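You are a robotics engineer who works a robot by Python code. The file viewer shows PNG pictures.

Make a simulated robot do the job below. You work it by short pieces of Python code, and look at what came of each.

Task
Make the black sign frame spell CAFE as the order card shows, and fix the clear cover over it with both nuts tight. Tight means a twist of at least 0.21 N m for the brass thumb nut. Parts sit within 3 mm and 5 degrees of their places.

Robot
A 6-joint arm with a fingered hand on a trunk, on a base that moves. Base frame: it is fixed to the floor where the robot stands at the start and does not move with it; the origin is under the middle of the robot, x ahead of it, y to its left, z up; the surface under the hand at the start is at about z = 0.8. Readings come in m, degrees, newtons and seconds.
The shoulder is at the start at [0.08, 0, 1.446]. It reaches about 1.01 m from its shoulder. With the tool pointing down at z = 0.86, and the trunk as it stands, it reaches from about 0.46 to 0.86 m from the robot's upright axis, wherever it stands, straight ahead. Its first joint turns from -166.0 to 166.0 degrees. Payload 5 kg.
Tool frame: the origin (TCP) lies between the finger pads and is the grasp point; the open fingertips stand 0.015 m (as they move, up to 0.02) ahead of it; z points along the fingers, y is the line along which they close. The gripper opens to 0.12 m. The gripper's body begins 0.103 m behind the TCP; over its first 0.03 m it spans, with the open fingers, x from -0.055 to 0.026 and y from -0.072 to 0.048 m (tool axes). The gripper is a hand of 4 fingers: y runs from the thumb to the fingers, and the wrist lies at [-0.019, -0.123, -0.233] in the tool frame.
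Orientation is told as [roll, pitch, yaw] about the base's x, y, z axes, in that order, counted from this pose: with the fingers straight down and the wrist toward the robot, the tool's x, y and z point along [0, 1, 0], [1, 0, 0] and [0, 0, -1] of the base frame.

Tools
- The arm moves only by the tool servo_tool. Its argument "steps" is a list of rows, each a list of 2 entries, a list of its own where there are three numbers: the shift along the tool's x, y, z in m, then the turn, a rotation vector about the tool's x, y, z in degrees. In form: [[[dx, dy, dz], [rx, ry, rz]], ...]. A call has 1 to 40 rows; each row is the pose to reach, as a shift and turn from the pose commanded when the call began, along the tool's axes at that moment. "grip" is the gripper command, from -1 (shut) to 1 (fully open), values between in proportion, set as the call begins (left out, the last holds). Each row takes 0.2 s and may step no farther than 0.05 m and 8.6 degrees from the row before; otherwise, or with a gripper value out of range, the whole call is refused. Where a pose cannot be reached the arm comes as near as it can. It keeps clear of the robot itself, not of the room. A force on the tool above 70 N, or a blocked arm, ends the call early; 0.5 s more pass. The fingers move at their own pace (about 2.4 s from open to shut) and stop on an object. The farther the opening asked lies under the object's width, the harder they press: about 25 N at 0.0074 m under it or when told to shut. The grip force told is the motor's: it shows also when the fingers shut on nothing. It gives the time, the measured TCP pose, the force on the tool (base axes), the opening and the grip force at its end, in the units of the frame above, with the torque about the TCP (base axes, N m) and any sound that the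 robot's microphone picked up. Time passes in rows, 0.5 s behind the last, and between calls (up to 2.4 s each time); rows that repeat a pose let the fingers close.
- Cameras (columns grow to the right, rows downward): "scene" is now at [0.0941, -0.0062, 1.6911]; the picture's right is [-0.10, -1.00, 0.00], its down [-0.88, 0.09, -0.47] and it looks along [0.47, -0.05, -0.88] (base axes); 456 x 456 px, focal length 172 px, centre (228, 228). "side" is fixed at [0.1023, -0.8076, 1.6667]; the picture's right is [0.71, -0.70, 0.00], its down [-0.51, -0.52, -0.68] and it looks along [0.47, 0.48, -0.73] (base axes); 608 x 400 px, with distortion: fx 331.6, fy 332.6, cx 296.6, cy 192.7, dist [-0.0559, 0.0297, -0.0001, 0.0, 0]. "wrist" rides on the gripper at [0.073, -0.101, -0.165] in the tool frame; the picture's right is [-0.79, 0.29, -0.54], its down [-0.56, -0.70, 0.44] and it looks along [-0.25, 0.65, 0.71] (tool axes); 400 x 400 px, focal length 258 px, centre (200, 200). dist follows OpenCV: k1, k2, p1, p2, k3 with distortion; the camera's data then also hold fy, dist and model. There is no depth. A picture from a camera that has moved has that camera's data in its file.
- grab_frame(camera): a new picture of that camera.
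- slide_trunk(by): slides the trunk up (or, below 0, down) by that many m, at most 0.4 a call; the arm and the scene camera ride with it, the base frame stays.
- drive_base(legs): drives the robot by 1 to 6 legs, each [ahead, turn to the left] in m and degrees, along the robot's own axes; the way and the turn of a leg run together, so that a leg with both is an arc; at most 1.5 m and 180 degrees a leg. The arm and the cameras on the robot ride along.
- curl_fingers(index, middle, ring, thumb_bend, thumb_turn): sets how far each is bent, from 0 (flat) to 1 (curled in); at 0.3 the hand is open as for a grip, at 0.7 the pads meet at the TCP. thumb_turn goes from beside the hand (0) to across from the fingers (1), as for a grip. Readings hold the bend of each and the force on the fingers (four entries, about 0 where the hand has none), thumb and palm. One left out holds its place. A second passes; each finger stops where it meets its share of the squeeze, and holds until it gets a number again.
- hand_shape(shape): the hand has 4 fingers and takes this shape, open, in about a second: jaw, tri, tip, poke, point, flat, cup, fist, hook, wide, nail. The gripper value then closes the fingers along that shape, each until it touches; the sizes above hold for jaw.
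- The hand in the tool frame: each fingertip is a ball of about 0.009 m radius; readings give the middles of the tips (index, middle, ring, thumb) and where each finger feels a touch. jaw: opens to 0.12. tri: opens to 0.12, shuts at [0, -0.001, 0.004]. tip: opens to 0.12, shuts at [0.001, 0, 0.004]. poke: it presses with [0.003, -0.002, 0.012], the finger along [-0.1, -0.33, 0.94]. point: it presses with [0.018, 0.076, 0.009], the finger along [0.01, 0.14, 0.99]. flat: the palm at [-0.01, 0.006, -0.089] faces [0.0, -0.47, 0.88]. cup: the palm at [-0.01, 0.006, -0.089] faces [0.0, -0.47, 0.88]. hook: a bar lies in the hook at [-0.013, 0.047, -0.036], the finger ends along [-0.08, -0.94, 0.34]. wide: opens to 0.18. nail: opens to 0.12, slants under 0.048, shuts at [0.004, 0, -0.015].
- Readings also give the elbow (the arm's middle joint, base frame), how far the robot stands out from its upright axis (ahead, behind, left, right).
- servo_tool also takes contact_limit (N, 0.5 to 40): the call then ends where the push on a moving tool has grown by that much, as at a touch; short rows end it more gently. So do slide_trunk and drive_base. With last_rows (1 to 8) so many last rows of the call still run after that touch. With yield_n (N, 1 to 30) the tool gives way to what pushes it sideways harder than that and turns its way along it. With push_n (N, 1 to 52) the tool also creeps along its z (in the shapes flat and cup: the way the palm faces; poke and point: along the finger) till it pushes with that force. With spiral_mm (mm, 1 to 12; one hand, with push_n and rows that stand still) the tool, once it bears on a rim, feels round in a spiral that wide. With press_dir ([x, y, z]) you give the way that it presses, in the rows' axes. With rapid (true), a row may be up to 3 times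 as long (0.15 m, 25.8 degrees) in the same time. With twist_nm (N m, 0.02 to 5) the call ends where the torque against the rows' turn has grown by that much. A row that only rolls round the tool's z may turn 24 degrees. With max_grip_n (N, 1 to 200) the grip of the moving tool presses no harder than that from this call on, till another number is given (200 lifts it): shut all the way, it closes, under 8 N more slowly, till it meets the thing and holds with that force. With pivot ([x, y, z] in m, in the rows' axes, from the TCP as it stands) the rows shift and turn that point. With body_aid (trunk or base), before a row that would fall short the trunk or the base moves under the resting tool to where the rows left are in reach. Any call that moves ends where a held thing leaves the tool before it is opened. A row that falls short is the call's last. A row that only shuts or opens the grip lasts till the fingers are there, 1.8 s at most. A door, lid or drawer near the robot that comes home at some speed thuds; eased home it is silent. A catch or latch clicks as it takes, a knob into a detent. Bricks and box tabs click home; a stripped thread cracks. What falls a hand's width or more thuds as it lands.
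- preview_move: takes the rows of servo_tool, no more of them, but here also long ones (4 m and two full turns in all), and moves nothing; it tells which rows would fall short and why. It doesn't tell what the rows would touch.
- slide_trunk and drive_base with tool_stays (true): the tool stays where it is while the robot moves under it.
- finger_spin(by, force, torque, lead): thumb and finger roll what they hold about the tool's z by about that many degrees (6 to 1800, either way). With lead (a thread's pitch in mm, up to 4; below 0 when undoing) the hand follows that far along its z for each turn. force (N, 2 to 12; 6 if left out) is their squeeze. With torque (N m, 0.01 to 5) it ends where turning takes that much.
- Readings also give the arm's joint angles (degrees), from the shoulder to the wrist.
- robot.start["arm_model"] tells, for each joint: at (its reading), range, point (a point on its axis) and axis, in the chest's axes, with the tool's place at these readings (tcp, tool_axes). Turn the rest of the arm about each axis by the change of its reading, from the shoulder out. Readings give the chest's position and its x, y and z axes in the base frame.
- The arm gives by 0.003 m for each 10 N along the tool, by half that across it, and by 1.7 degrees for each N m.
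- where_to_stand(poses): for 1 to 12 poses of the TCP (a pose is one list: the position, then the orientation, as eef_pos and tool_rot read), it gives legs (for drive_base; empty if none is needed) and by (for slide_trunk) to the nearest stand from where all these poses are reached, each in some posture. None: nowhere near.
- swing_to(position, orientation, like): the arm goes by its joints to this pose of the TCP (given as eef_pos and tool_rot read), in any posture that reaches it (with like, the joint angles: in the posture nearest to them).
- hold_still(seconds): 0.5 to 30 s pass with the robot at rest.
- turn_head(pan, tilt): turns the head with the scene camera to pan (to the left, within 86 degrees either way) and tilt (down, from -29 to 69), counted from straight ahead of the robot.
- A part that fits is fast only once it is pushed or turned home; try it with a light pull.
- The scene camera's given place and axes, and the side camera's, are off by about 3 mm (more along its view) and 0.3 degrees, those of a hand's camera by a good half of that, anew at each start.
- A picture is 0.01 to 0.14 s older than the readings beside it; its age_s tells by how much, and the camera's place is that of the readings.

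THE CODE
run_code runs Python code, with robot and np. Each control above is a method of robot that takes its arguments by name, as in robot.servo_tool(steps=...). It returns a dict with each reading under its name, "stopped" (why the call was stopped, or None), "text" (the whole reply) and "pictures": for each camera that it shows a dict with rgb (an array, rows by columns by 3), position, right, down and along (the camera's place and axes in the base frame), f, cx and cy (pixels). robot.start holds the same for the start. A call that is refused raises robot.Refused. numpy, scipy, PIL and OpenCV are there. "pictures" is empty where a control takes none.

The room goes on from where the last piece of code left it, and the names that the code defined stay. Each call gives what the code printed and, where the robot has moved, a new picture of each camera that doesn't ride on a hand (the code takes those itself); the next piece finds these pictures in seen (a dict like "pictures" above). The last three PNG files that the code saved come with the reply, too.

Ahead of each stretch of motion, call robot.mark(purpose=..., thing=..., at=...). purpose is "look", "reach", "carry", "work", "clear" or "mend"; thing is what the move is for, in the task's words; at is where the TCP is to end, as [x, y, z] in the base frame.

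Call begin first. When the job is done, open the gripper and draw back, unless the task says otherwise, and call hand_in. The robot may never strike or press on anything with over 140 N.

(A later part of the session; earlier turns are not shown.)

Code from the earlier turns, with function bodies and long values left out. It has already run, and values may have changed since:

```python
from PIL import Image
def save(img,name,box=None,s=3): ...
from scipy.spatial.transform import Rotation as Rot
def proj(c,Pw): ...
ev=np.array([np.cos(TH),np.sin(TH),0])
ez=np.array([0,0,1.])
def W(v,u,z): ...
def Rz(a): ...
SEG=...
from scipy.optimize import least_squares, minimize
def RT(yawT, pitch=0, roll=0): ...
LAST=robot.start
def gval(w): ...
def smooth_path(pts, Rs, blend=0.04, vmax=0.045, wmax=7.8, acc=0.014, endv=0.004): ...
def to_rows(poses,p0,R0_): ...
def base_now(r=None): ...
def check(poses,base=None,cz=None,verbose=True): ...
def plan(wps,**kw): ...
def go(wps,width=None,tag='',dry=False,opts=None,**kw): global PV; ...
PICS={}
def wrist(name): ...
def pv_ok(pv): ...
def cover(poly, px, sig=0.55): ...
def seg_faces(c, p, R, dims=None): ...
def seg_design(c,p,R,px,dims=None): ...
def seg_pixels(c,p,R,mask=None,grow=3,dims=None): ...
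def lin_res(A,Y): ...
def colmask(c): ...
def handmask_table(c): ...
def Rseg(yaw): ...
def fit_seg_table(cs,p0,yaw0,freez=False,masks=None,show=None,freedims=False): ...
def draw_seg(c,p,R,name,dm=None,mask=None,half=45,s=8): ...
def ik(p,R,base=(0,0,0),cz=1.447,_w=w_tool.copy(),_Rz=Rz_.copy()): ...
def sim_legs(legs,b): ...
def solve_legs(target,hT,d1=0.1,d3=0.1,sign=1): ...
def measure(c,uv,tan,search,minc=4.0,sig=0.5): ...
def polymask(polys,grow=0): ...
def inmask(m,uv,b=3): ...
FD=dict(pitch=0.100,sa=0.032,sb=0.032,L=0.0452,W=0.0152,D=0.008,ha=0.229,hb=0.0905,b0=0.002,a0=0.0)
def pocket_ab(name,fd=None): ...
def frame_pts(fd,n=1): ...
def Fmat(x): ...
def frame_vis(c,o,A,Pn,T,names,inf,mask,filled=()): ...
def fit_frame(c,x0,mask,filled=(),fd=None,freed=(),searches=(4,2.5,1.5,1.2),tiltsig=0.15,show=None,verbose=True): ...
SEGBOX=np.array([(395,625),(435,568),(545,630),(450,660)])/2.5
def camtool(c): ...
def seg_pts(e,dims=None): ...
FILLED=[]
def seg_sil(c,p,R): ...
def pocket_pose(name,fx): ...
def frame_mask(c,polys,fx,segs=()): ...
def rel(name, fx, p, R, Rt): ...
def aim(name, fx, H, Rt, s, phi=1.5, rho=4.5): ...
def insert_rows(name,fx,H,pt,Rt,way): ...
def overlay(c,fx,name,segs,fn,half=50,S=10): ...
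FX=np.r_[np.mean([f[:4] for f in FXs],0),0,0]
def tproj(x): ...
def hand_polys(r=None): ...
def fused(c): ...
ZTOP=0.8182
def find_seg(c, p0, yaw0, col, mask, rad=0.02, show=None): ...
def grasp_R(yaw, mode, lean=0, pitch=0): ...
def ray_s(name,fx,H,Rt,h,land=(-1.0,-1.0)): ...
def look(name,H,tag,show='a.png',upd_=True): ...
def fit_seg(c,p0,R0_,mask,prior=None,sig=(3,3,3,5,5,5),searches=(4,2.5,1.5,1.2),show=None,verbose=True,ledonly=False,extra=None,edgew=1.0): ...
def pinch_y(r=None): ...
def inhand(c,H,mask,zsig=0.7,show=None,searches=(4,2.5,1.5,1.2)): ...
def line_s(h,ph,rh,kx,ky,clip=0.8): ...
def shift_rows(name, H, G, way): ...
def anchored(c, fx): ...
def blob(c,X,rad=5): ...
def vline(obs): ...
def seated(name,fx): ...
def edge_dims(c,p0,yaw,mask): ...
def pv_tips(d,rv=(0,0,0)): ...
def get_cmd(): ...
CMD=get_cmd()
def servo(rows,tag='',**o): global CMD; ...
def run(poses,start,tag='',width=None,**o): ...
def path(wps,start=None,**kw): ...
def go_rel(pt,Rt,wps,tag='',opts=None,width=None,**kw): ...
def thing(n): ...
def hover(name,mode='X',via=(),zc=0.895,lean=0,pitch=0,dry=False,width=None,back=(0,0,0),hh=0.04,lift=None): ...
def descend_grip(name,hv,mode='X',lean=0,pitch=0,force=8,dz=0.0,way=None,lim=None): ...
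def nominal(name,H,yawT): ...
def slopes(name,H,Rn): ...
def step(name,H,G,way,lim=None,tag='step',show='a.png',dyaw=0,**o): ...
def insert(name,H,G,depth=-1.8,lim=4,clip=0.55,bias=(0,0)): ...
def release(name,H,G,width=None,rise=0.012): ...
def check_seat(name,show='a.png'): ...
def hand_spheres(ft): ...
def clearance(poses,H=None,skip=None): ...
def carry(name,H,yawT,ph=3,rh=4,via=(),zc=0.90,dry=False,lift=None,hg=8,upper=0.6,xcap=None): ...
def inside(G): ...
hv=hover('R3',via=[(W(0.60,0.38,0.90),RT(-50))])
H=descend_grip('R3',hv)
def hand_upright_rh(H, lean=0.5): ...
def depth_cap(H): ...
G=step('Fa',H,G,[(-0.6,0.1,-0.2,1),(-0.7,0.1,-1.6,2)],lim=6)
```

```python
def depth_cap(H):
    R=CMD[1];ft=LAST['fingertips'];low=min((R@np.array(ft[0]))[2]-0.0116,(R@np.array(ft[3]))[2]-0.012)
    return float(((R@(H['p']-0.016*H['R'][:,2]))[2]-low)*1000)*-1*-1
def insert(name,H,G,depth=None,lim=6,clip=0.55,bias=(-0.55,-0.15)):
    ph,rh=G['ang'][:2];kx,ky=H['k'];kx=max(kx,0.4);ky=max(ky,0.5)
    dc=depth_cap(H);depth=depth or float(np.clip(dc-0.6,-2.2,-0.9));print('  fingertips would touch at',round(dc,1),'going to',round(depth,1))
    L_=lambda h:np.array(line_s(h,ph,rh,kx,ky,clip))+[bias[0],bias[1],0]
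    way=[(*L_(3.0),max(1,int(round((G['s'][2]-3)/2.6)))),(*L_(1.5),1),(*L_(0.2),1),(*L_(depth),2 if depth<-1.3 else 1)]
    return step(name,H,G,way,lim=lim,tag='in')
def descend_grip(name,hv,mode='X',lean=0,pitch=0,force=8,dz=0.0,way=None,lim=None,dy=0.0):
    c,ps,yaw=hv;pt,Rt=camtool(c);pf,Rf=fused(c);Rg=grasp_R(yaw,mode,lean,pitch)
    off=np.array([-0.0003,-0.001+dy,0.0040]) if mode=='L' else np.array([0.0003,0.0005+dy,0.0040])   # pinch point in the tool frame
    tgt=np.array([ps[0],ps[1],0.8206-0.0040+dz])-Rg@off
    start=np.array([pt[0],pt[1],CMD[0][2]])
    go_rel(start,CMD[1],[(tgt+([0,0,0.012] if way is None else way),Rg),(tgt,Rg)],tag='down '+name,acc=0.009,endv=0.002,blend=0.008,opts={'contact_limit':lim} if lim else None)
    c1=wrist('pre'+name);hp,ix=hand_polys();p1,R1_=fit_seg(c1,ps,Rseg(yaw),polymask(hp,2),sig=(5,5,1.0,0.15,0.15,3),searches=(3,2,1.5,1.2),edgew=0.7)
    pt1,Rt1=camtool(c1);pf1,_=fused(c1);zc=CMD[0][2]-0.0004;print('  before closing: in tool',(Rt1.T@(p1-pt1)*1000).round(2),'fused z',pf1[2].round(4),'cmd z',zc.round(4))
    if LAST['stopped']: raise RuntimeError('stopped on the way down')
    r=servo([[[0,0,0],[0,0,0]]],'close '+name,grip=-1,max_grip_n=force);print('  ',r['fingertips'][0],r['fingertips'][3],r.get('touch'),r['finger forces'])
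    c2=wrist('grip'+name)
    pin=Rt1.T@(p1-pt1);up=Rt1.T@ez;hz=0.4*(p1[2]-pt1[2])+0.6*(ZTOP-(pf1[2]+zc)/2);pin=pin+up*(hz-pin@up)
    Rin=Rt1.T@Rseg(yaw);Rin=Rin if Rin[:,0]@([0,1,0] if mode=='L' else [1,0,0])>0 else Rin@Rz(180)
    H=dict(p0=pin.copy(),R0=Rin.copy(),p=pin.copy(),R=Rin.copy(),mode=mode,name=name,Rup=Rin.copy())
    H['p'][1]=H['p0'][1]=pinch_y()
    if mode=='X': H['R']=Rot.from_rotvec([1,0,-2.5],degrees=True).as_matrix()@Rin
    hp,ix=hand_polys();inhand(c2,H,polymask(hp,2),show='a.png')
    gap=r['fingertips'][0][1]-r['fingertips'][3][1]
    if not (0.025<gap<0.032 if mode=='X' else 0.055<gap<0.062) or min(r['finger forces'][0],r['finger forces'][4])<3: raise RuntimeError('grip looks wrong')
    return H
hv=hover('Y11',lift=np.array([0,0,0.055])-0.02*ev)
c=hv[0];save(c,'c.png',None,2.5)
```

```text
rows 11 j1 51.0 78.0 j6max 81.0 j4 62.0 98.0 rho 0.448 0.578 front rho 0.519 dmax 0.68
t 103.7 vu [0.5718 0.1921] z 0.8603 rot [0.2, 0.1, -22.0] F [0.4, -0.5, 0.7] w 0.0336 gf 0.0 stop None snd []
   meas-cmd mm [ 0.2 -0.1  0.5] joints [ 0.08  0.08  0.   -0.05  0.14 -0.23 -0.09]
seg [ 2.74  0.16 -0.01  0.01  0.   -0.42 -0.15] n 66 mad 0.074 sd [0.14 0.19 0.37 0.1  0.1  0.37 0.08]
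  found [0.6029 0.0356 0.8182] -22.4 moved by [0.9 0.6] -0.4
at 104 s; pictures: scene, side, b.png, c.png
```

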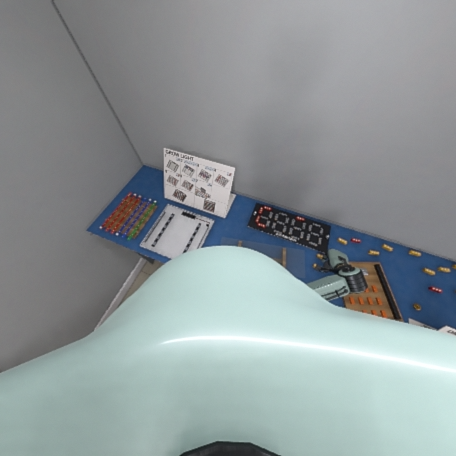

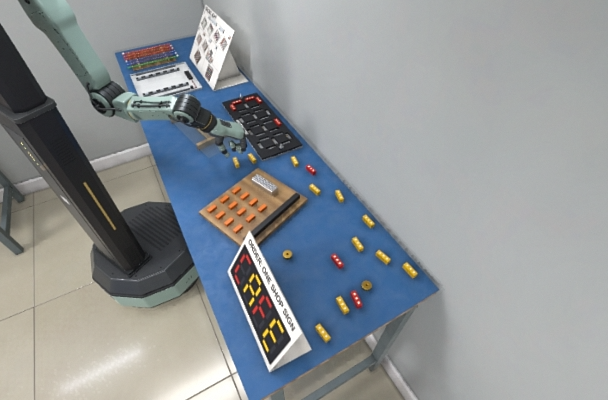

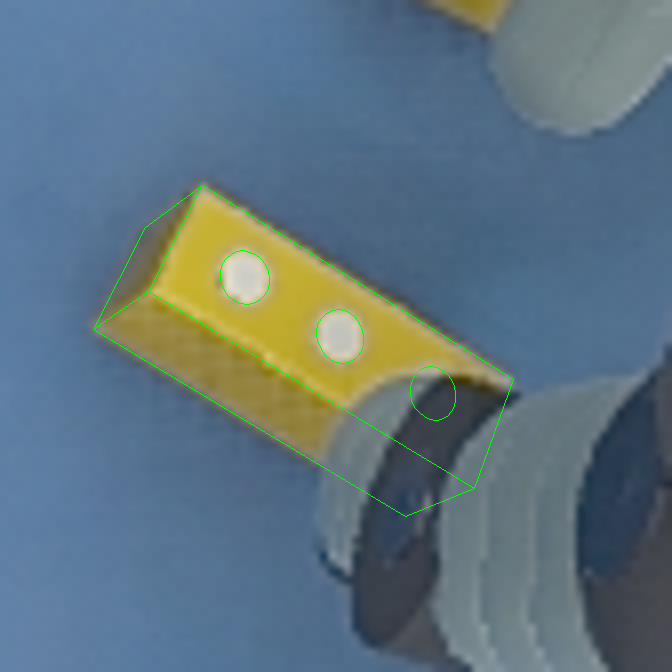

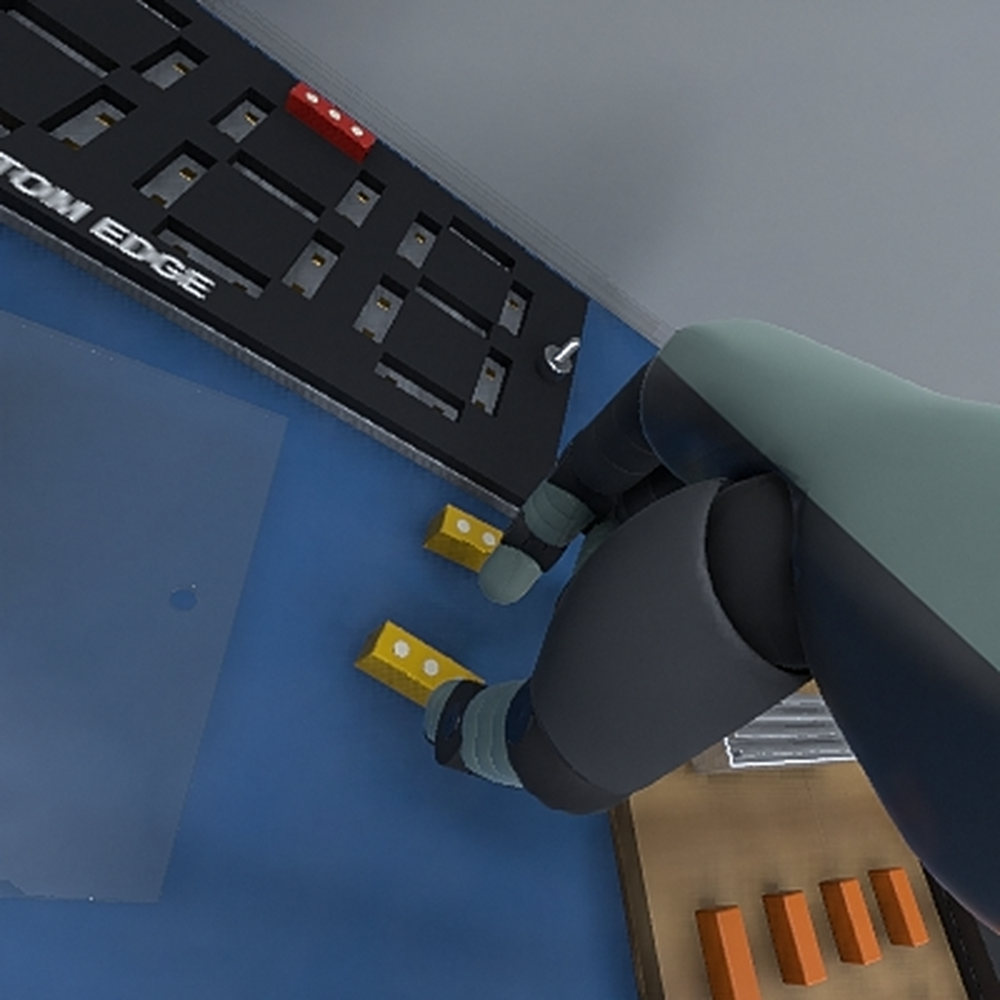

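```python
hp,ix=hand_polys();s=SEG['Y10'];p,y=find_seg(hv[0],s,s[2],'Y',polymask(hp+[ix,[(188,222),(210,222),(215,242),(190,245)]],3),rad=0.01);o,A=Fmat(FX);print('Y10',p,y,(A.T@(p-o)*1000).round(1));SEG['Y10']=(p[0],p[1],y)
H=descend_grip('Y11',hv)
G=carry('Aa',H,0,ph=3,rh=hand_upright_rh(H,1.0))
```

```text
seg [-2.29 -0.75  0.06  0.01 -0.    3.11  0.11] n 26 mad 0.14 sd [0.27 0.61 0.39 0.1  0.1  1.99 0.23]
Y10 [0.6601 0.0036 0.8183] -12.894018886901037 [-206.2 -123.7    3.3]
rows 5 j1 78.0 78.0 j6max 76.0 j4 88.0 93.0 rho 0.447 0.447 front rho None dmax 0.594
t 105.2 vu [0.5719 0.1893] z 0.8207 rot [0.2, 0.1, -22.3] F [0.5, -0.3, 0.4] w 0.0336 gf 0.1 stop None snd []
   meas-cmd mm [ 0.2 -1.5  0.1] joints [ 0.1   0.22  0.   -0.31  0.05 -0.19 -0.03]
seg [-2.73 -0.8  -0.04  0.02 -0.01  0.2  -0.06] n 79 mad 0.093 sd [0.26 0.38 0.63 0.15 0.15 0.34 0.06]
  before closing: in tool [0.82 0.2  2.12] fused z 0.8205 cmd z 0.8202
t 107.1 vu [0.5721 0.1896] z 0.8209 rot [0.2, 0.0, -22.3] F [0.7, 0.2, 0.0] w 0.0124 gf 7.6 stop None snd []
   meas-cmd mm [ 0.4 -1.2  0.3] joints [-0.    0.11  0.   -0.19 -0.05 -0.19 -0.03]
   [0.0022, 0.0134, 0.0057] [-0.0005, -0.0149, 0.0032] [[0.0024, 0.0066, 0.0054], None, None, [-0.0001, -0.008, 0.0025]] [6.4, 0.1, 0.0, 0.1, 6.3, 0.1]
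seg [-0.89  0.25 -0.36  0.25 -0.3   3.85 -0.08] n 55 mad 0.087 sd [0.18 0.28 0.45 0.84 0.95 0.74 0.08]
  in hand [-0.07 -1.05  2.49] [ 0.25  0.29 -3.85] pinch y -0.8
  clearance mm {'seg': 38.0, 'stud': 116.5, 'wall': 1.9}
rows 17 j1 40.0 79.0 j6max 81.0 j4 68.0 100.0 rho 0.445 0.551 front rho 0.462 dmax 0.663
t 111.0 vu [0.8234 0.4329] z 0.8391 rot [2.6, 1.2, -19.3] F [0.1, 0.6, 0.3] w 0.0125 gf 8.0 stop None snd []
   meas-cmd mm [-0.3 -1.  -2.3] joints [-0.   -0.07  0.   -0.1   0.02  0.34 -0.11]
  wanted [-2.87 -3.36  8.  ] slopes 0.37 0.49
seg [ 0.35  0.55  0.2   0.74 -1.47  1.44 -0.05] n 54 mad 0.156 sd [0.17 0.29 0.46 0.98 0.78 0.76 0.08]
  in hand [ 1.17 -1.35  1.94] [ 0.74  1.47 -1.44] pinch y -1.38
frame [833.97 167.37 815.66 -15.62  -0.22   0.55] n 290 mad 0.162 sd [0.04 0.05 0.12 0.03 0.03 0.1 ]
  against pocket [-5.15 -2.83  7.85] tilts, yaw [ 4.34  1.15 -2.33]
at 111 s; pictures: scene, side, a.png
```

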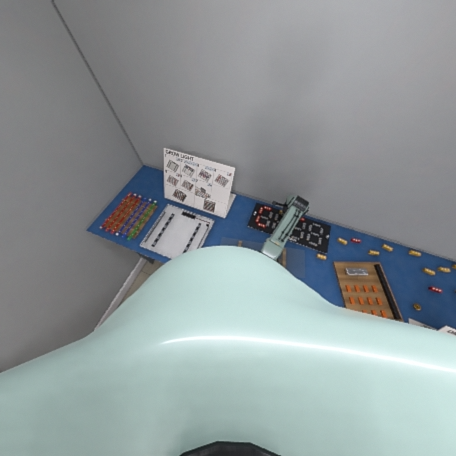

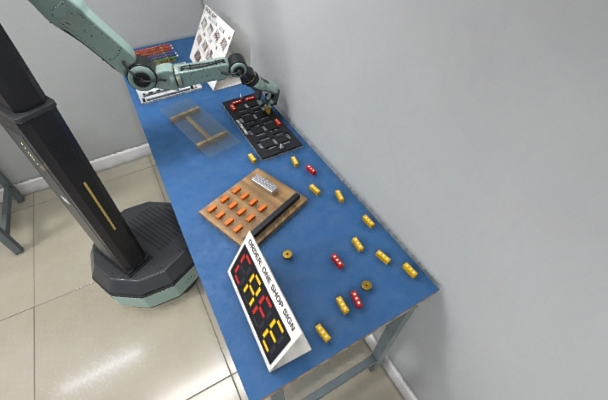

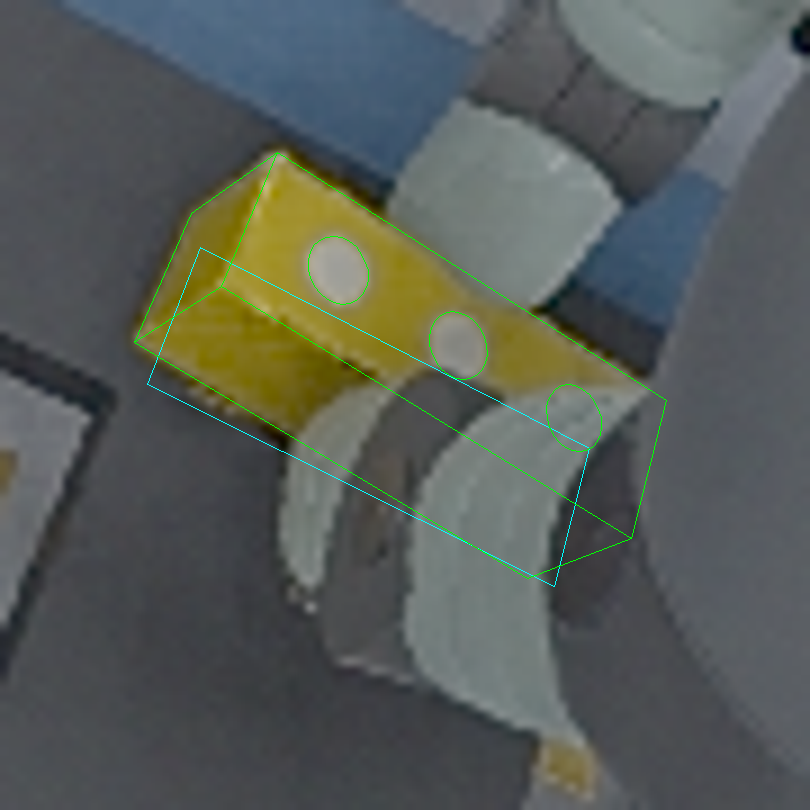

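```python
c=G['c'];hp,ix=hand_polys();pt,Rt=camtool(c);ps,Rs=pt+Rt@H['p'],Rt@H['R']
fx=fit_frame(c,FX,frame_mask(c,hp+[ix],FX,[(ps,Rs)]),filled=FILLED,searches=(4,3,2,1.5,1.2,1.2),tiltsig=0.05,show='b.png')
print(rel('Aa',fx,ps,Rs,Rt)[:2]);print(LAST['fingertips'],LAST['touch'])
ims=[Image.fromarray((255*(PICS[k]['rgb']/255.)**0.7).astype(np.uint8)).crop((150,215,230,290)).resize((800,750),Image.BICUBIC) for k in ('gripY11','gateAa')]
I=Image.new('RGB',(1600,750));[I.paste(m,(800*i,0)) for i,m in enumerate(ims)];I.save('a.png')
```

```text
frame [833.97 167.37 815.66 -15.62  -0.22   0.54] n 288 mad 0.161 sd [0.04 0.05 0.13 0.03 0.03 0.1 ]
(array([-5.1498, -2.8261,  7.8366]), array([ 4.3394,  1.1577, -2.3366]))
[[0.0026, 0.012, 0.005], [-0.0108, -0.0031, -0.0688], [-0.0331, -0.0052, -0.0781], [0.0008, -0.0147, 0.0032]] [[0.0029, 0.0057, 0.0048], None, None, [0.0018, -0.0082, 0.0028]]
at 111 s; pictures: b.png, a.png
```

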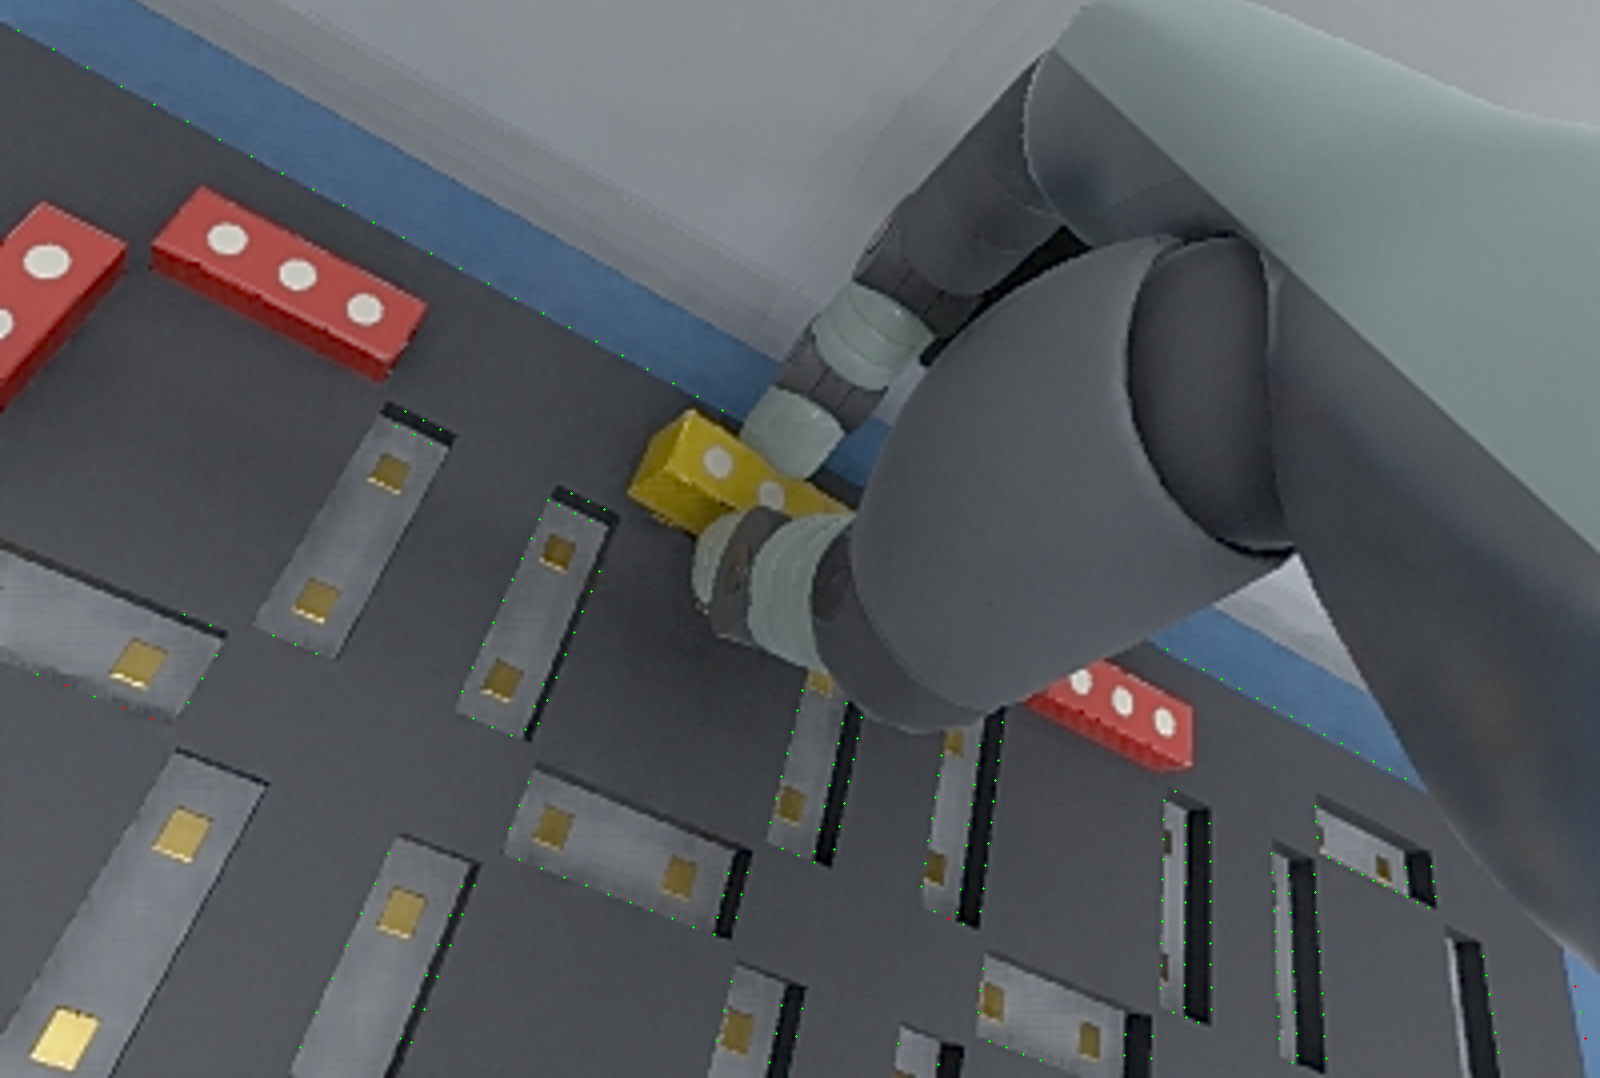

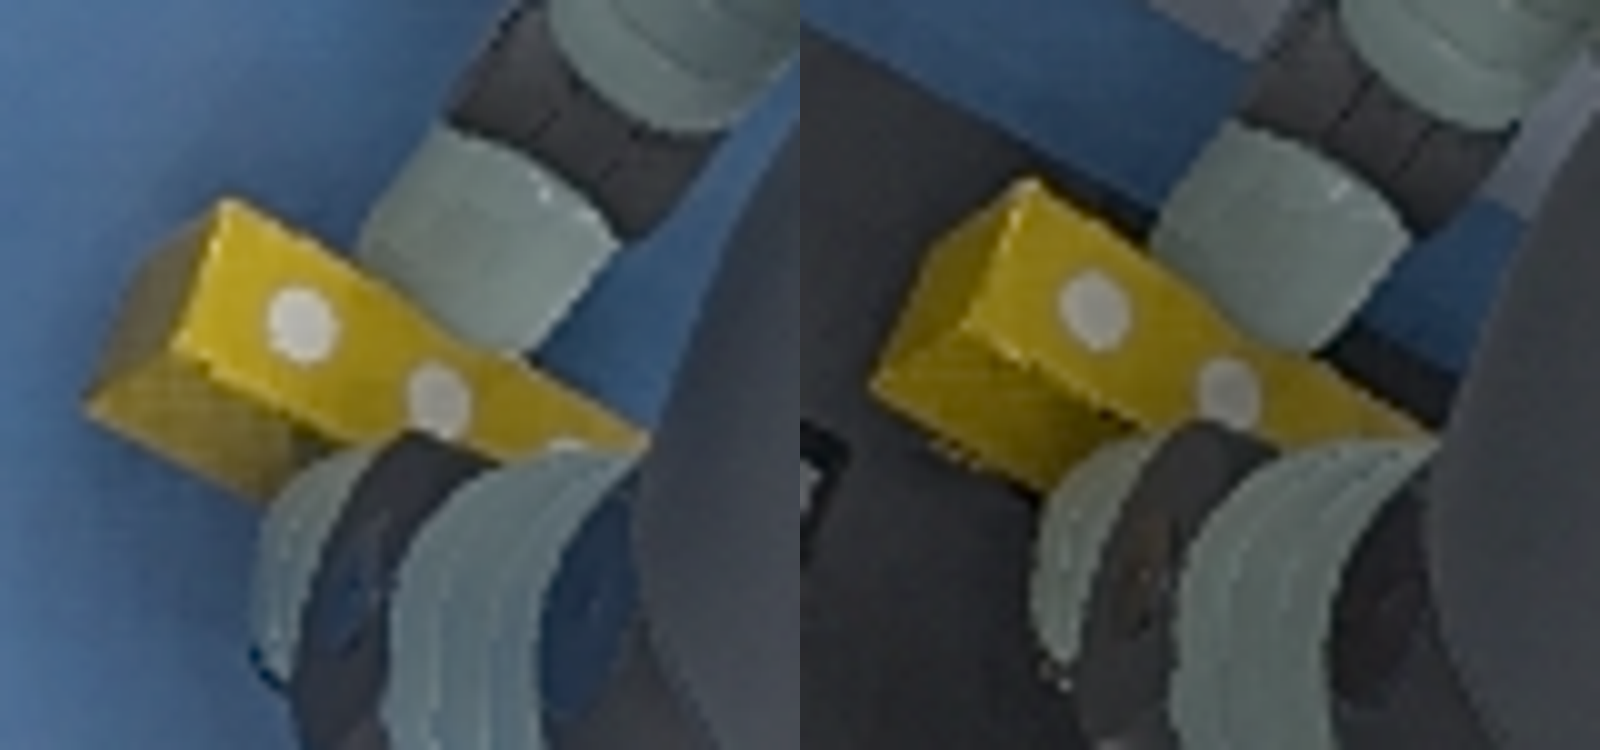

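```python
def fit_frame(c,x0,mask,filled=(),fd=None,freed=(),searches=(4,2.5,1.5,1.2),tiltsig=0.1,show=None,verbose=True):
    fd=dict(fd or FD);x0=np.array(x0,float);x=np.r_[x0,[fd[k]*1000 for k in freed]].astype(float);base=frame_pts(fd)
    def pts(x):
        if not freed: return base
        f=dict(fd);f.update({k:v/1000 for k,v in zip(freed,x[6:])});return frame_pts(f)
    for s in searches:
        Pn,T,names,inf=pts(x);o,A=Fmat(x);ok,uv,tan=frame_vis(c,o,A,Pn,T,names,inf,mask,filled)
        m,n,w,off=measure(c,uv[ok],tan[ok],s);fs=max(0.25,s/5);w=w*np.where(names[ok]=='out',0.6,1)
        def f(x):
            o,A=Fmat(x);r=((proj(c,o+pts(x)[0][ok]@A.T)-m)*n).sum(1)
            return np.r_[w*np.sign(r)*fs*np.sqrt(np.log1p((r/fs)**2)),0.4*x[4:6]/tiltsig]
        xs=x.copy();sol=least_squares(lambda d:f(xs+d-1),np.ones(len(x)),diff_step=1e-3);x=xs+sol.x-1
    res=sol.fun[:-2][w>0]/w[w>0]
    if verbose: print('frame',x.round(2),'n',int((w>0).sum()),'mad',np.median(np.abs(res)).round(3))
    return x
_fl={'gateCd':[], 'gateCf':['Cd','Cf'],'gateCa':['Cd','Cf','Ca'],'gateCe':['Cd','Cf','Ca','Ce'],'gateFa':['Cd','Cf','Ca','Ce','Fa'],'gateAa':FILLED+['Aa'],'hoverY11':FILLED}
for k,fl in _fl.items():
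    c=PICS[k];hp,ix=hand_polys({'fingertips':[[0,0.027,0.005],0,0,[0,-0.031,0.003]]} if 'Cf' in k else {'fingertips':[[0,0.016,0.005],0,0,[0,-0.016,0.003]]})
    m=polymask(hp+[ix,SEGBOX]+[seg_sil(c,*seated(n,FX)) for n in fl],5);print(k,end=' ');fit_frame(c,FX,m,filled=fl,freed=('hb','sa','sb','L','W','D'))
```

```text
gateCd frame [835.08 168.15 814.63 -15.61   0.09  -0.03  89.26  32.1   32.08  44.72  14.81   7.64] n 194 mad 0.064
gateCf frame [833.3  169.39 814.24 -15.65   0.06  -0.01  89.39  32.02  32.15  44.86  14.77   7.65] n 181 mad 0.082
gateCa frame [834.23 168.33 814.96 -15.62   0.07  -0.01  89.09  32.01  32.04  44.79  14.78   7.62] n 243 mad 0.076
gateCe frame [835.74 168.98 816.14 -15.74  -0.07  -0.1   88.77  32.03  31.97  44.59  14.65   7.4 ] n 490 mad 0.059
gateFa frame [833.34 169.48 815.97 -15.64   0.02  -0.03  89.11  31.99  32.03  44.8   14.79   7.59] n 319 mad 0.066
gateAa frame [833.96 167.6  816.11 -15.58   0.06  -0.02  89.22  32.01  32.09  44.83  14.78   7.69] n 277 mad 0.079
hoverY11 frame [834.4  170.51 816.81 -15.59   0.14  -0.05  91.21  32.    32.15  44.7   14.83   7.57] n 393 mad 0.061
at 111 s; pictures: none, as the robot has not moved
```

```python
FD.update(hb=0.0892,sa=0.032,sb=0.03203,L=0.0448,W=0.0148,D=0.0076);FX=np.array([834.4,168.8,815.5,-15.63,0,0])
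def insert(name,H,G,depth=None,lim=6,clip=0.55,bias=(-0.55,-0.15)):
    ph,rh=G['ang'][:2];kx,ky=H['k'];kx=max(kx,0.4);ky=max(ky,0.5)
    dc=depth_cap(H);depth=depth or float(np.clip(dc-0.6,-2.2,-0.9));print('  fingertips would touch at',round(dc,1),'going to',round(depth,1))
    L_=lambda h:np.array(line_s(h,ph,rh,kx,ky,clip))+[bias[0],bias[1],0]
    way=[(*L_(3.0),max(1,int(round((G['s'][2]-3)/2.6)))),(*L_(1.5),1),(*L_(0.2),1),(*L_(depth),2 if depth<-1.3 else 1)]
    if abs(G['ang'][2])>0.9:
        hm=max(G['s'][2]-2.2,4.5);way=[(*L_(hm),1),(*L_(3.0),1)]+way[1:]
        rows=insert_rows(name,G['fx'],H,G['pt'],G['Rt'],[(*w[:3],ph,rh,w[3]) for w in way])
    else: rows=shift_rows(name,H,G,way)
    r=servo(rows,'in '+name,contact_limit=lim);print('  ',r.get('touch'),r['finger forces'])
    G2=look(name,H,'in');print('   error',(G2['s']-way[-1][:3]).round(2));return G2
G=look('Aa',H,'gate')
G=insert('Aa',H,G)
if inside(G): ok=release('Aa',H,G)
```

```text
seg [ 0.36  0.56  0.2   0.68 -1.46  1.46 -0.05] n 54 mad 0.144 sd [0.17 0.29 0.46 0.98 0.78 0.76 0.08]
  in hand [ 1.18 -1.36  1.93] [ 0.68  1.46 -1.46] pinch y -1.38
frame [834.   167.61 816.11 -15.57   0.06  -0.04] n 287 mad 0.079
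  against pocket [-4.9  -2.62  6.5 ] tilts, yaw [ 4.01  1.66 -2.4 ]
  fingertips would touch at -1.1 going to -1.7
t 112.6 vu [0.8262 0.4277] z 0.8326 rot [2.6, 1.2, -17.0] F [0.0, 0.2, -0.5] w 0.0126 gf 8.6 stop None snd []
   meas-cmd mm [-0.7 -1.4 -0.7] joints [ 0.02 -0.42  0.    0.65 -0.28 -0.07  0.23]
   [[0.0036, 0.0061, 0.0047], None, None, [0.0019, -0.0079, 0.0031]] [7.1, 0.0, 0.0, 0.0, 6.9, 0.0]
seg [ 0.31  0.51  0.06  0.09 -0.9   1.46 -0.03] n 54 mad 0.129 sd [0.17 0.29 0.46 0.95 0.77 0.72 0.08]
  in hand [ 1.13 -1.31  2.07] [ 0.09  0.9  -1.46] pinch y -1.22
frame [833.97 168.99 815.02 -15.64   0.11  -0.03] n 263 mad 0.079
  against pocket [-0.13 -0.64 -0.17] tilts, yaw [ 3.39  1.07 -0.13]
   error [-0.13 -1.04  1.49]
at 113 s; pictures: scene, side, a.png
```

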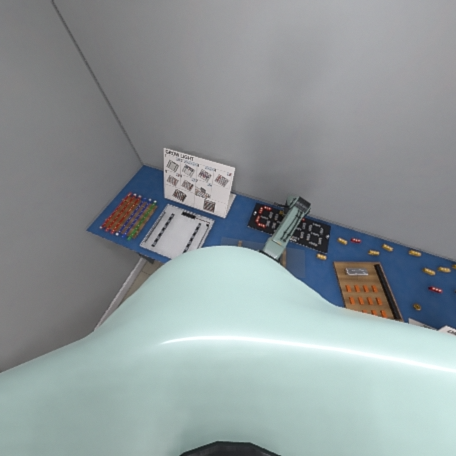

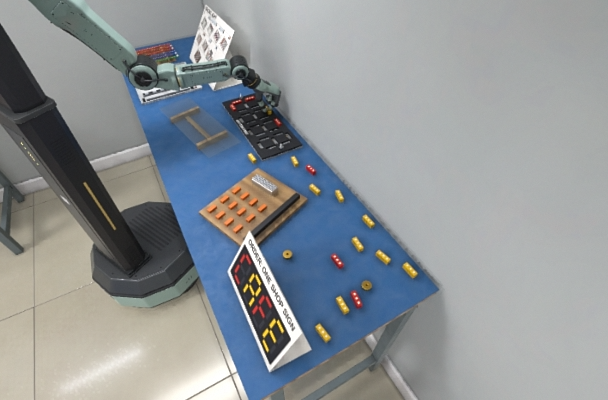

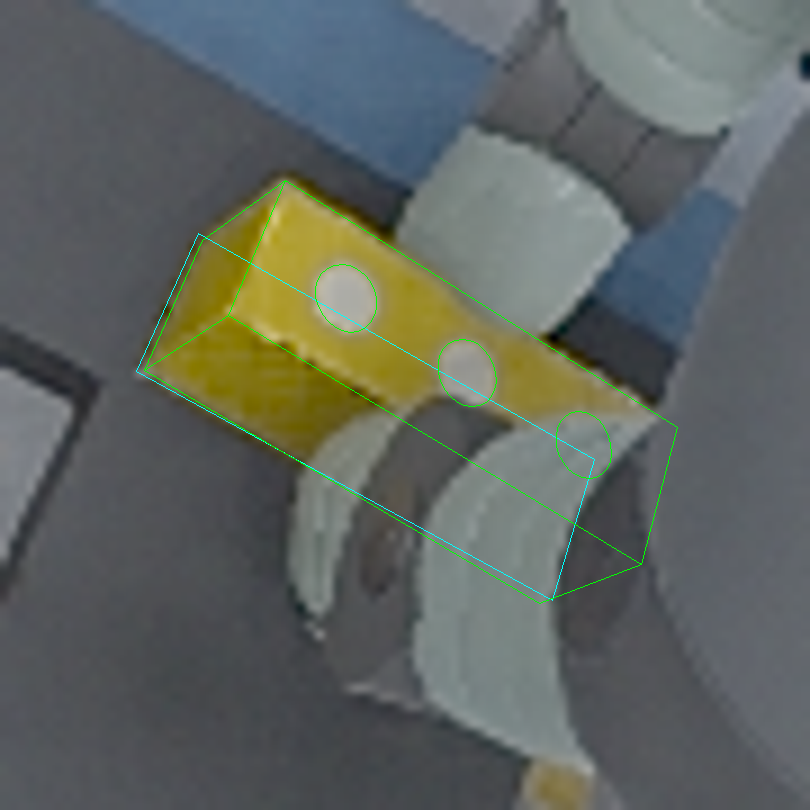

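```python
def inside(G):
    low=G['s'][2]-22*abs(np.sin(np.radians(G['ang'][0])));return low<-0.6 and G['s'][2]<0.5 and abs(G['s'][0])<1.2 and abs(G['s'][1])<1.0
ok=release('Aa',H,G)
if ok:
    hv=hover('Y10',lift=np.array([0,0,0.05])-0.02*ev,width=0.026,zc=0.885)
    c=hv[0];hp,ix=hand_polys();fx=fit_frame(c,FX,frame_mask(c,hp+[ix],FX),filled=FILLED);o,A=Fmat(fx);print((A.T@(hv[1]-o)*1000).round(1),LAST['fingertips'])
    save(c,'c.png',(100,120,300,320),5)
```

```text
t 114.6 vu [0.8265 0.4283] z 0.8466 rot [2.6, 1.1, -17.0] F [0.1, 0.7, 0.3] w 0.0222 gf 0.1 stop None snd []
   meas-cmd mm [-0.3 -0.9  1.3] joints [-0.08 -0.22  0.    0.57 -0.24 -0.13  0.37]
   [0.0017, 0.0197, 0.005] [0.0007, -0.0203, 0.0025]
frame [834.5  168.32 814.6  -15.59   0.11   0.01] n 258 mad 0.084
seg [-0.28  0.16  0.16 -0.25  0.54  0.12 -0.08] n 17 mad 0.05 sd [0.18 0.26 0.55 2.77 1.55 0.47 0.08]
  seated? True offset [-0.28  0.16  0.16] [-0.3  0.5  0.1]
rows 12 j1 41.0 75.0 j6max 79.0 j4 71.0 87.0 rho 0.504 0.552 front rho 0.508 dmax 0.656
t 117.3 vu [0.6353 0.1767] z 0.8595 rot [0.0, 0.2, -13.0] F [0.5, -0.3, -0.8] w 0.0256 gf 0.1 stop None snd []
   meas-cmd mm [-0.7 -0.2 -0.3] joints [ 0.15 -0.1   0.    0.24 -0.11 -0.2   0.15]
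seg [ 1.87  0.1  -0.11  0.01  0.    0.27 -0.13] n 73 mad 0.055 sd [0.13 0.18 0.37 0.1  0.1  0.31 0.07]
  found [0.6619 0.0089 0.8181] -12.6 moved by [1.8 5.3] 0.3
frame [835.13 169.13 815.49 -15.65   0.16  -0.01] n 440 mad 0.048
[-201.  -123.6    3.2] [[0.001, 0.0206, 0.0046], [-0.0108, -0.004, -0.0556], [-0.0323, -0.0069, -0.0658], [-0.0001, -0.0229, 0.0028]]
at 117 s; pictures: scene, side, a.png, b.png, c.png
```

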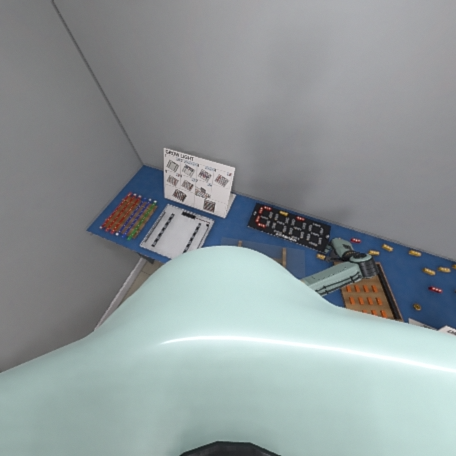

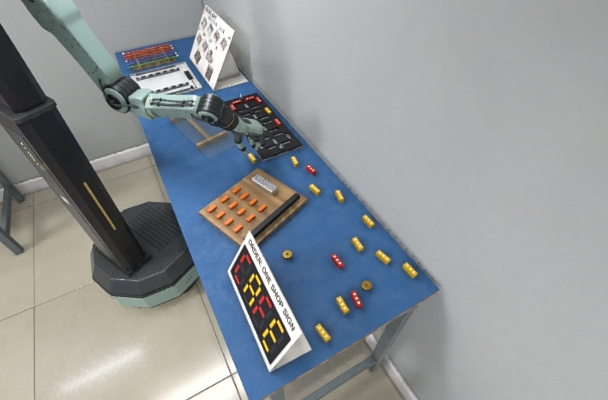

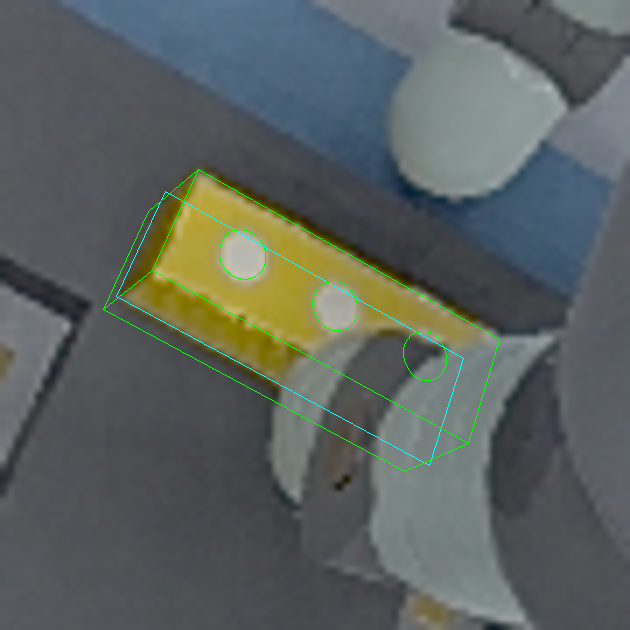

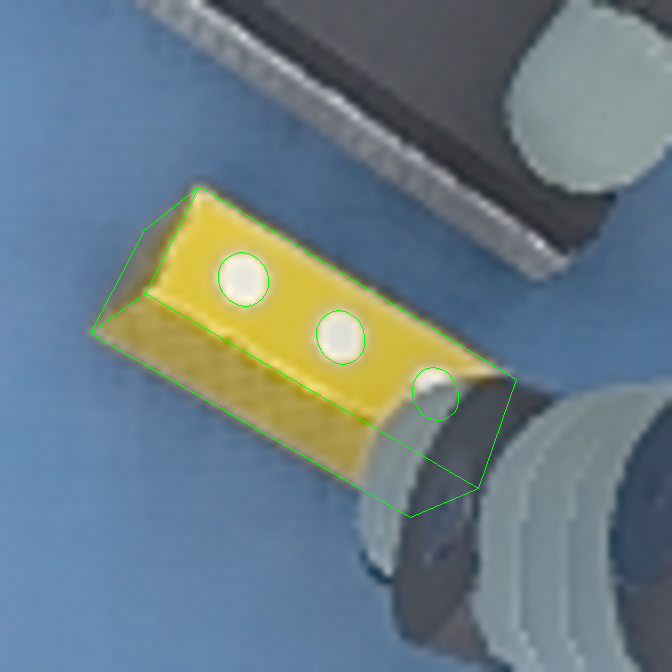

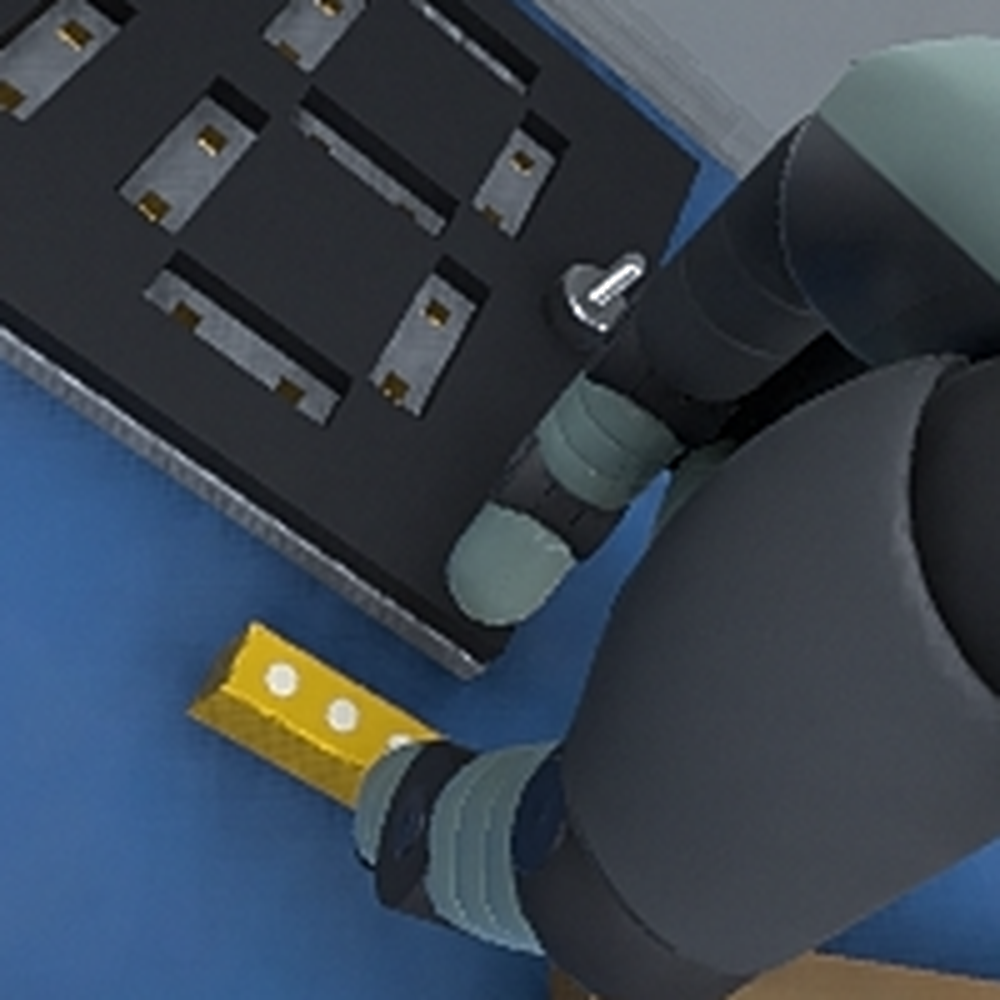

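```python
H=descend_grip('Y10',hv,dy=0.0015,lim=5)
G=carry('Ea',H,0,ph=3,rh=hand_upright_rh(H,0.5),zc=0.885)
```

```text
rows 5 j1 75.0 75.0 j6max 75.0 j4 74.0 79.0 rho 0.513 0.515 front rho None dmax 0.646
t 119.4 vu [0.6362 0.1804] z 0.8221 rot [0.0, 0.3, -12.4] F [-0.5, 0.0, 1.0] w 0.0256 gf 0.0 stop None snd []
   meas-cmd mm [ 1.5 -1.   1.5] joints [-0.02  0.18  0.   -0.12 -0.12 -0.26 -0.01]
seg [-0.63  0.75  0.22  0.02  0.01  0.09 -0.09] n 71 mad 0.093 sd [0.25 0.4  0.65 0.15 0.15 0.39 0.07]
  before closing: in tool [0.35 0.38 3.22] fused z 0.8218 cmd z 0.8202
t 120.9 vu [0.636  0.1805] z 0.822 rot [0.0, 0.3, -12.4] F [-0.1, -0.3, 0.2] w 0.0112 gf 8.5 stop None snd []
   meas-cmd mm [ 1.4 -0.9  1.4] joints [-0.02  0.17  0.   -0.1  -0.12 -0.16  0.  ]
   [0.002, 0.0116, 0.0051] [-0.0005, -0.0165, 0.0027] [[0.0016, 0.0056, 0.0051], None, None, [0.0002, -0.0085, 0.0027]] [6.7, 0.0, 0.0, 0.0, 6.9, 0.0]
seg [-0.29 -0.15  0.37 -2.18  0.12  3.58 -0.03] n 57 mad 0.086 sd [0.18 0.29 0.47 0.81 0.87 0.69 0.08]
  in hand [ 0.06 -1.93  2.61] [-2.18 -0.13 -3.58] pinch y -2.08
  clearance mm {'seg': 50.8, 'stud': 43.4, 'wall': 2.6}
rows 13 j1 59.0 75.0 j6max 77.0 j4 41.0 81.0 rho 0.514 0.626 front rho None dmax 0.727
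t 124.0 vu [0.8225 0.2341] z 0.8418 rot [3.3, 0.9, -18.9] F [-0.2, -0.1, 0.3] w 0.0112 gf 8.9 stop None snd []
   meas-cmd mm [ 0.8  0.2 -0.2] joints [ 0.05 -0.05  0.    0.1   0.11 -0.14 -0.25]
  wanted [-2.92 -3.41  8.  ] slopes 0.36 0.5
seg [-0.13 -0.21  0.34 -1.45 -0.1   3.12 -0.07] n 57 mad 0.12 sd [0.18 0.29 0.46 0.84 0.78 0.66 0.08]
  in hand [ 0.23 -1.87  2.63] [-1.44  0.08 -3.12] pinch y -1.87
frame [834.21 168.44 815.32 -15.74   0.04  -0.01] n 154 mad 0.066
  against pocket [-4.36 -2.64  7.91] tilts, yaw [ 3.24 -0.97 -0.21]
at 124 s; pictures: scene, side, a.png
```

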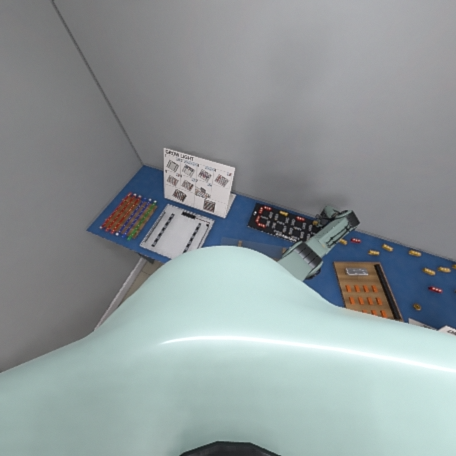

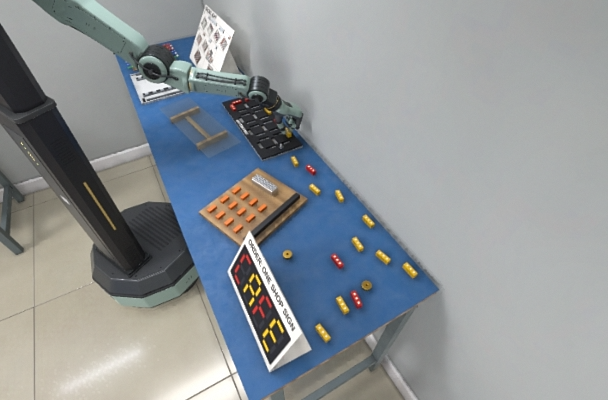

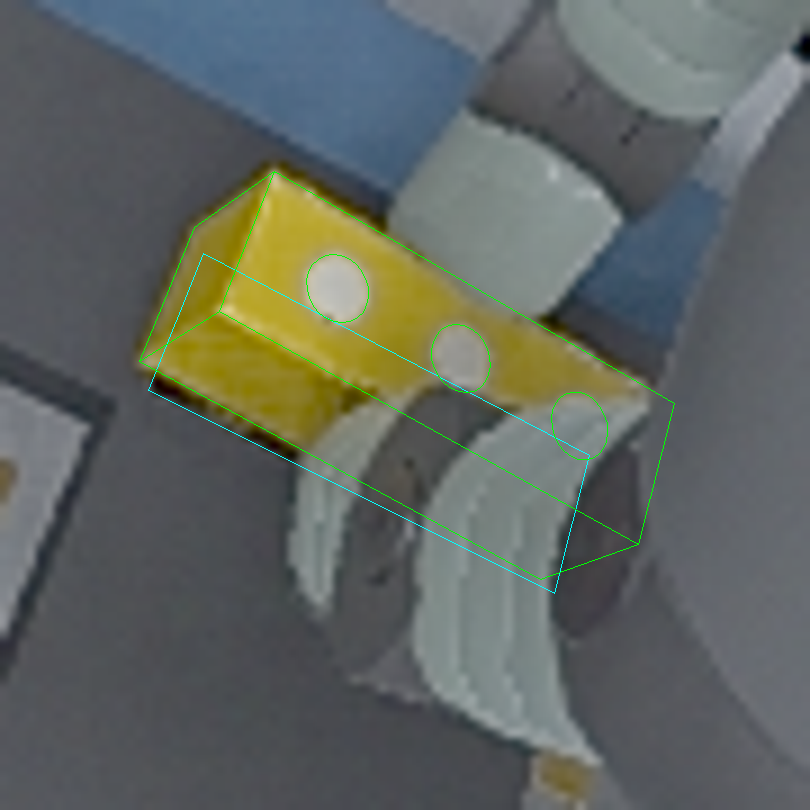

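```python
G=insert('Ea',H,G,bias=(-0.5,0.0))
if inside(G): ok=release('Ea',H,G)
```

```text
fingertips would touch at -1.8 going to -2.2
t 125.5 vu [0.8248 0.2296] z 0.8325 rot [3.3, 0.9, -18.9] F [0.5, 0.4, 1.2] w 0.0112 gf 8.1 stop None snd []
   meas-cmd mm [0.  0.4 0.6] joints [ 0.15 -0.13  0.    0.01  0.21 -0.14 -0.33]
   [[0.0032, 0.0068, 0.0065], None, None, [0.0008, -0.0086, 0.0026]] [8.5, 0.0, 0.0, 0.0, 7.0, 0.1]
seg [-0.25 -0.17 -0.01 -3.37 -0.02  2.87 -0.08] n 55 mad 0.086 sd [0.18 0.29 0.48 0.84 0.83 0.68 0.08]
  in hand [ 0.1  -1.91  2.98] [-3.37 -0.   -2.87] pinch y -1.83
frame [834.14 168.95 815.84 -15.66   0.02  -0.  ] n 140 mad 0.072
  against pocket [ 0.57  0.57 -3.03] tilts, yaw [ 3.14 -2.8  -0.52]
   error [ 0.52  0.02 -0.83]
t 127.6 vu [0.8261 0.2308] z 0.8417 rot [3.3, 0.9, -19.0] F [0.1, -0.4, 0.4] w 0.024 gf 0.0 stop None snd []
   meas-cmd mm [ 1.5  1.2 -2.2] joints [ 0.05  0.08  0.   -0.52  0.25  0.29 -0.51]
   [0.0007, 0.0201, 0.0053] [-0.0003, -0.0212, 0.0024]
frame [833.69 169.45 815.74 -15.57   0.04  -0.01] n 133 mad 0.072
seg [-0.09  0.05  0.06 -0.57 -0.86 -0.02 -0.06] n 18 mad 0.065 sd [0.18 0.26 0.54 2.74 1.46 0.47 0.08]
  seated? True offset [-0.09  0.05  0.06] [-0.6 -0.9 -0. ]
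at 128 s; pictures: scene, side, a.png
```

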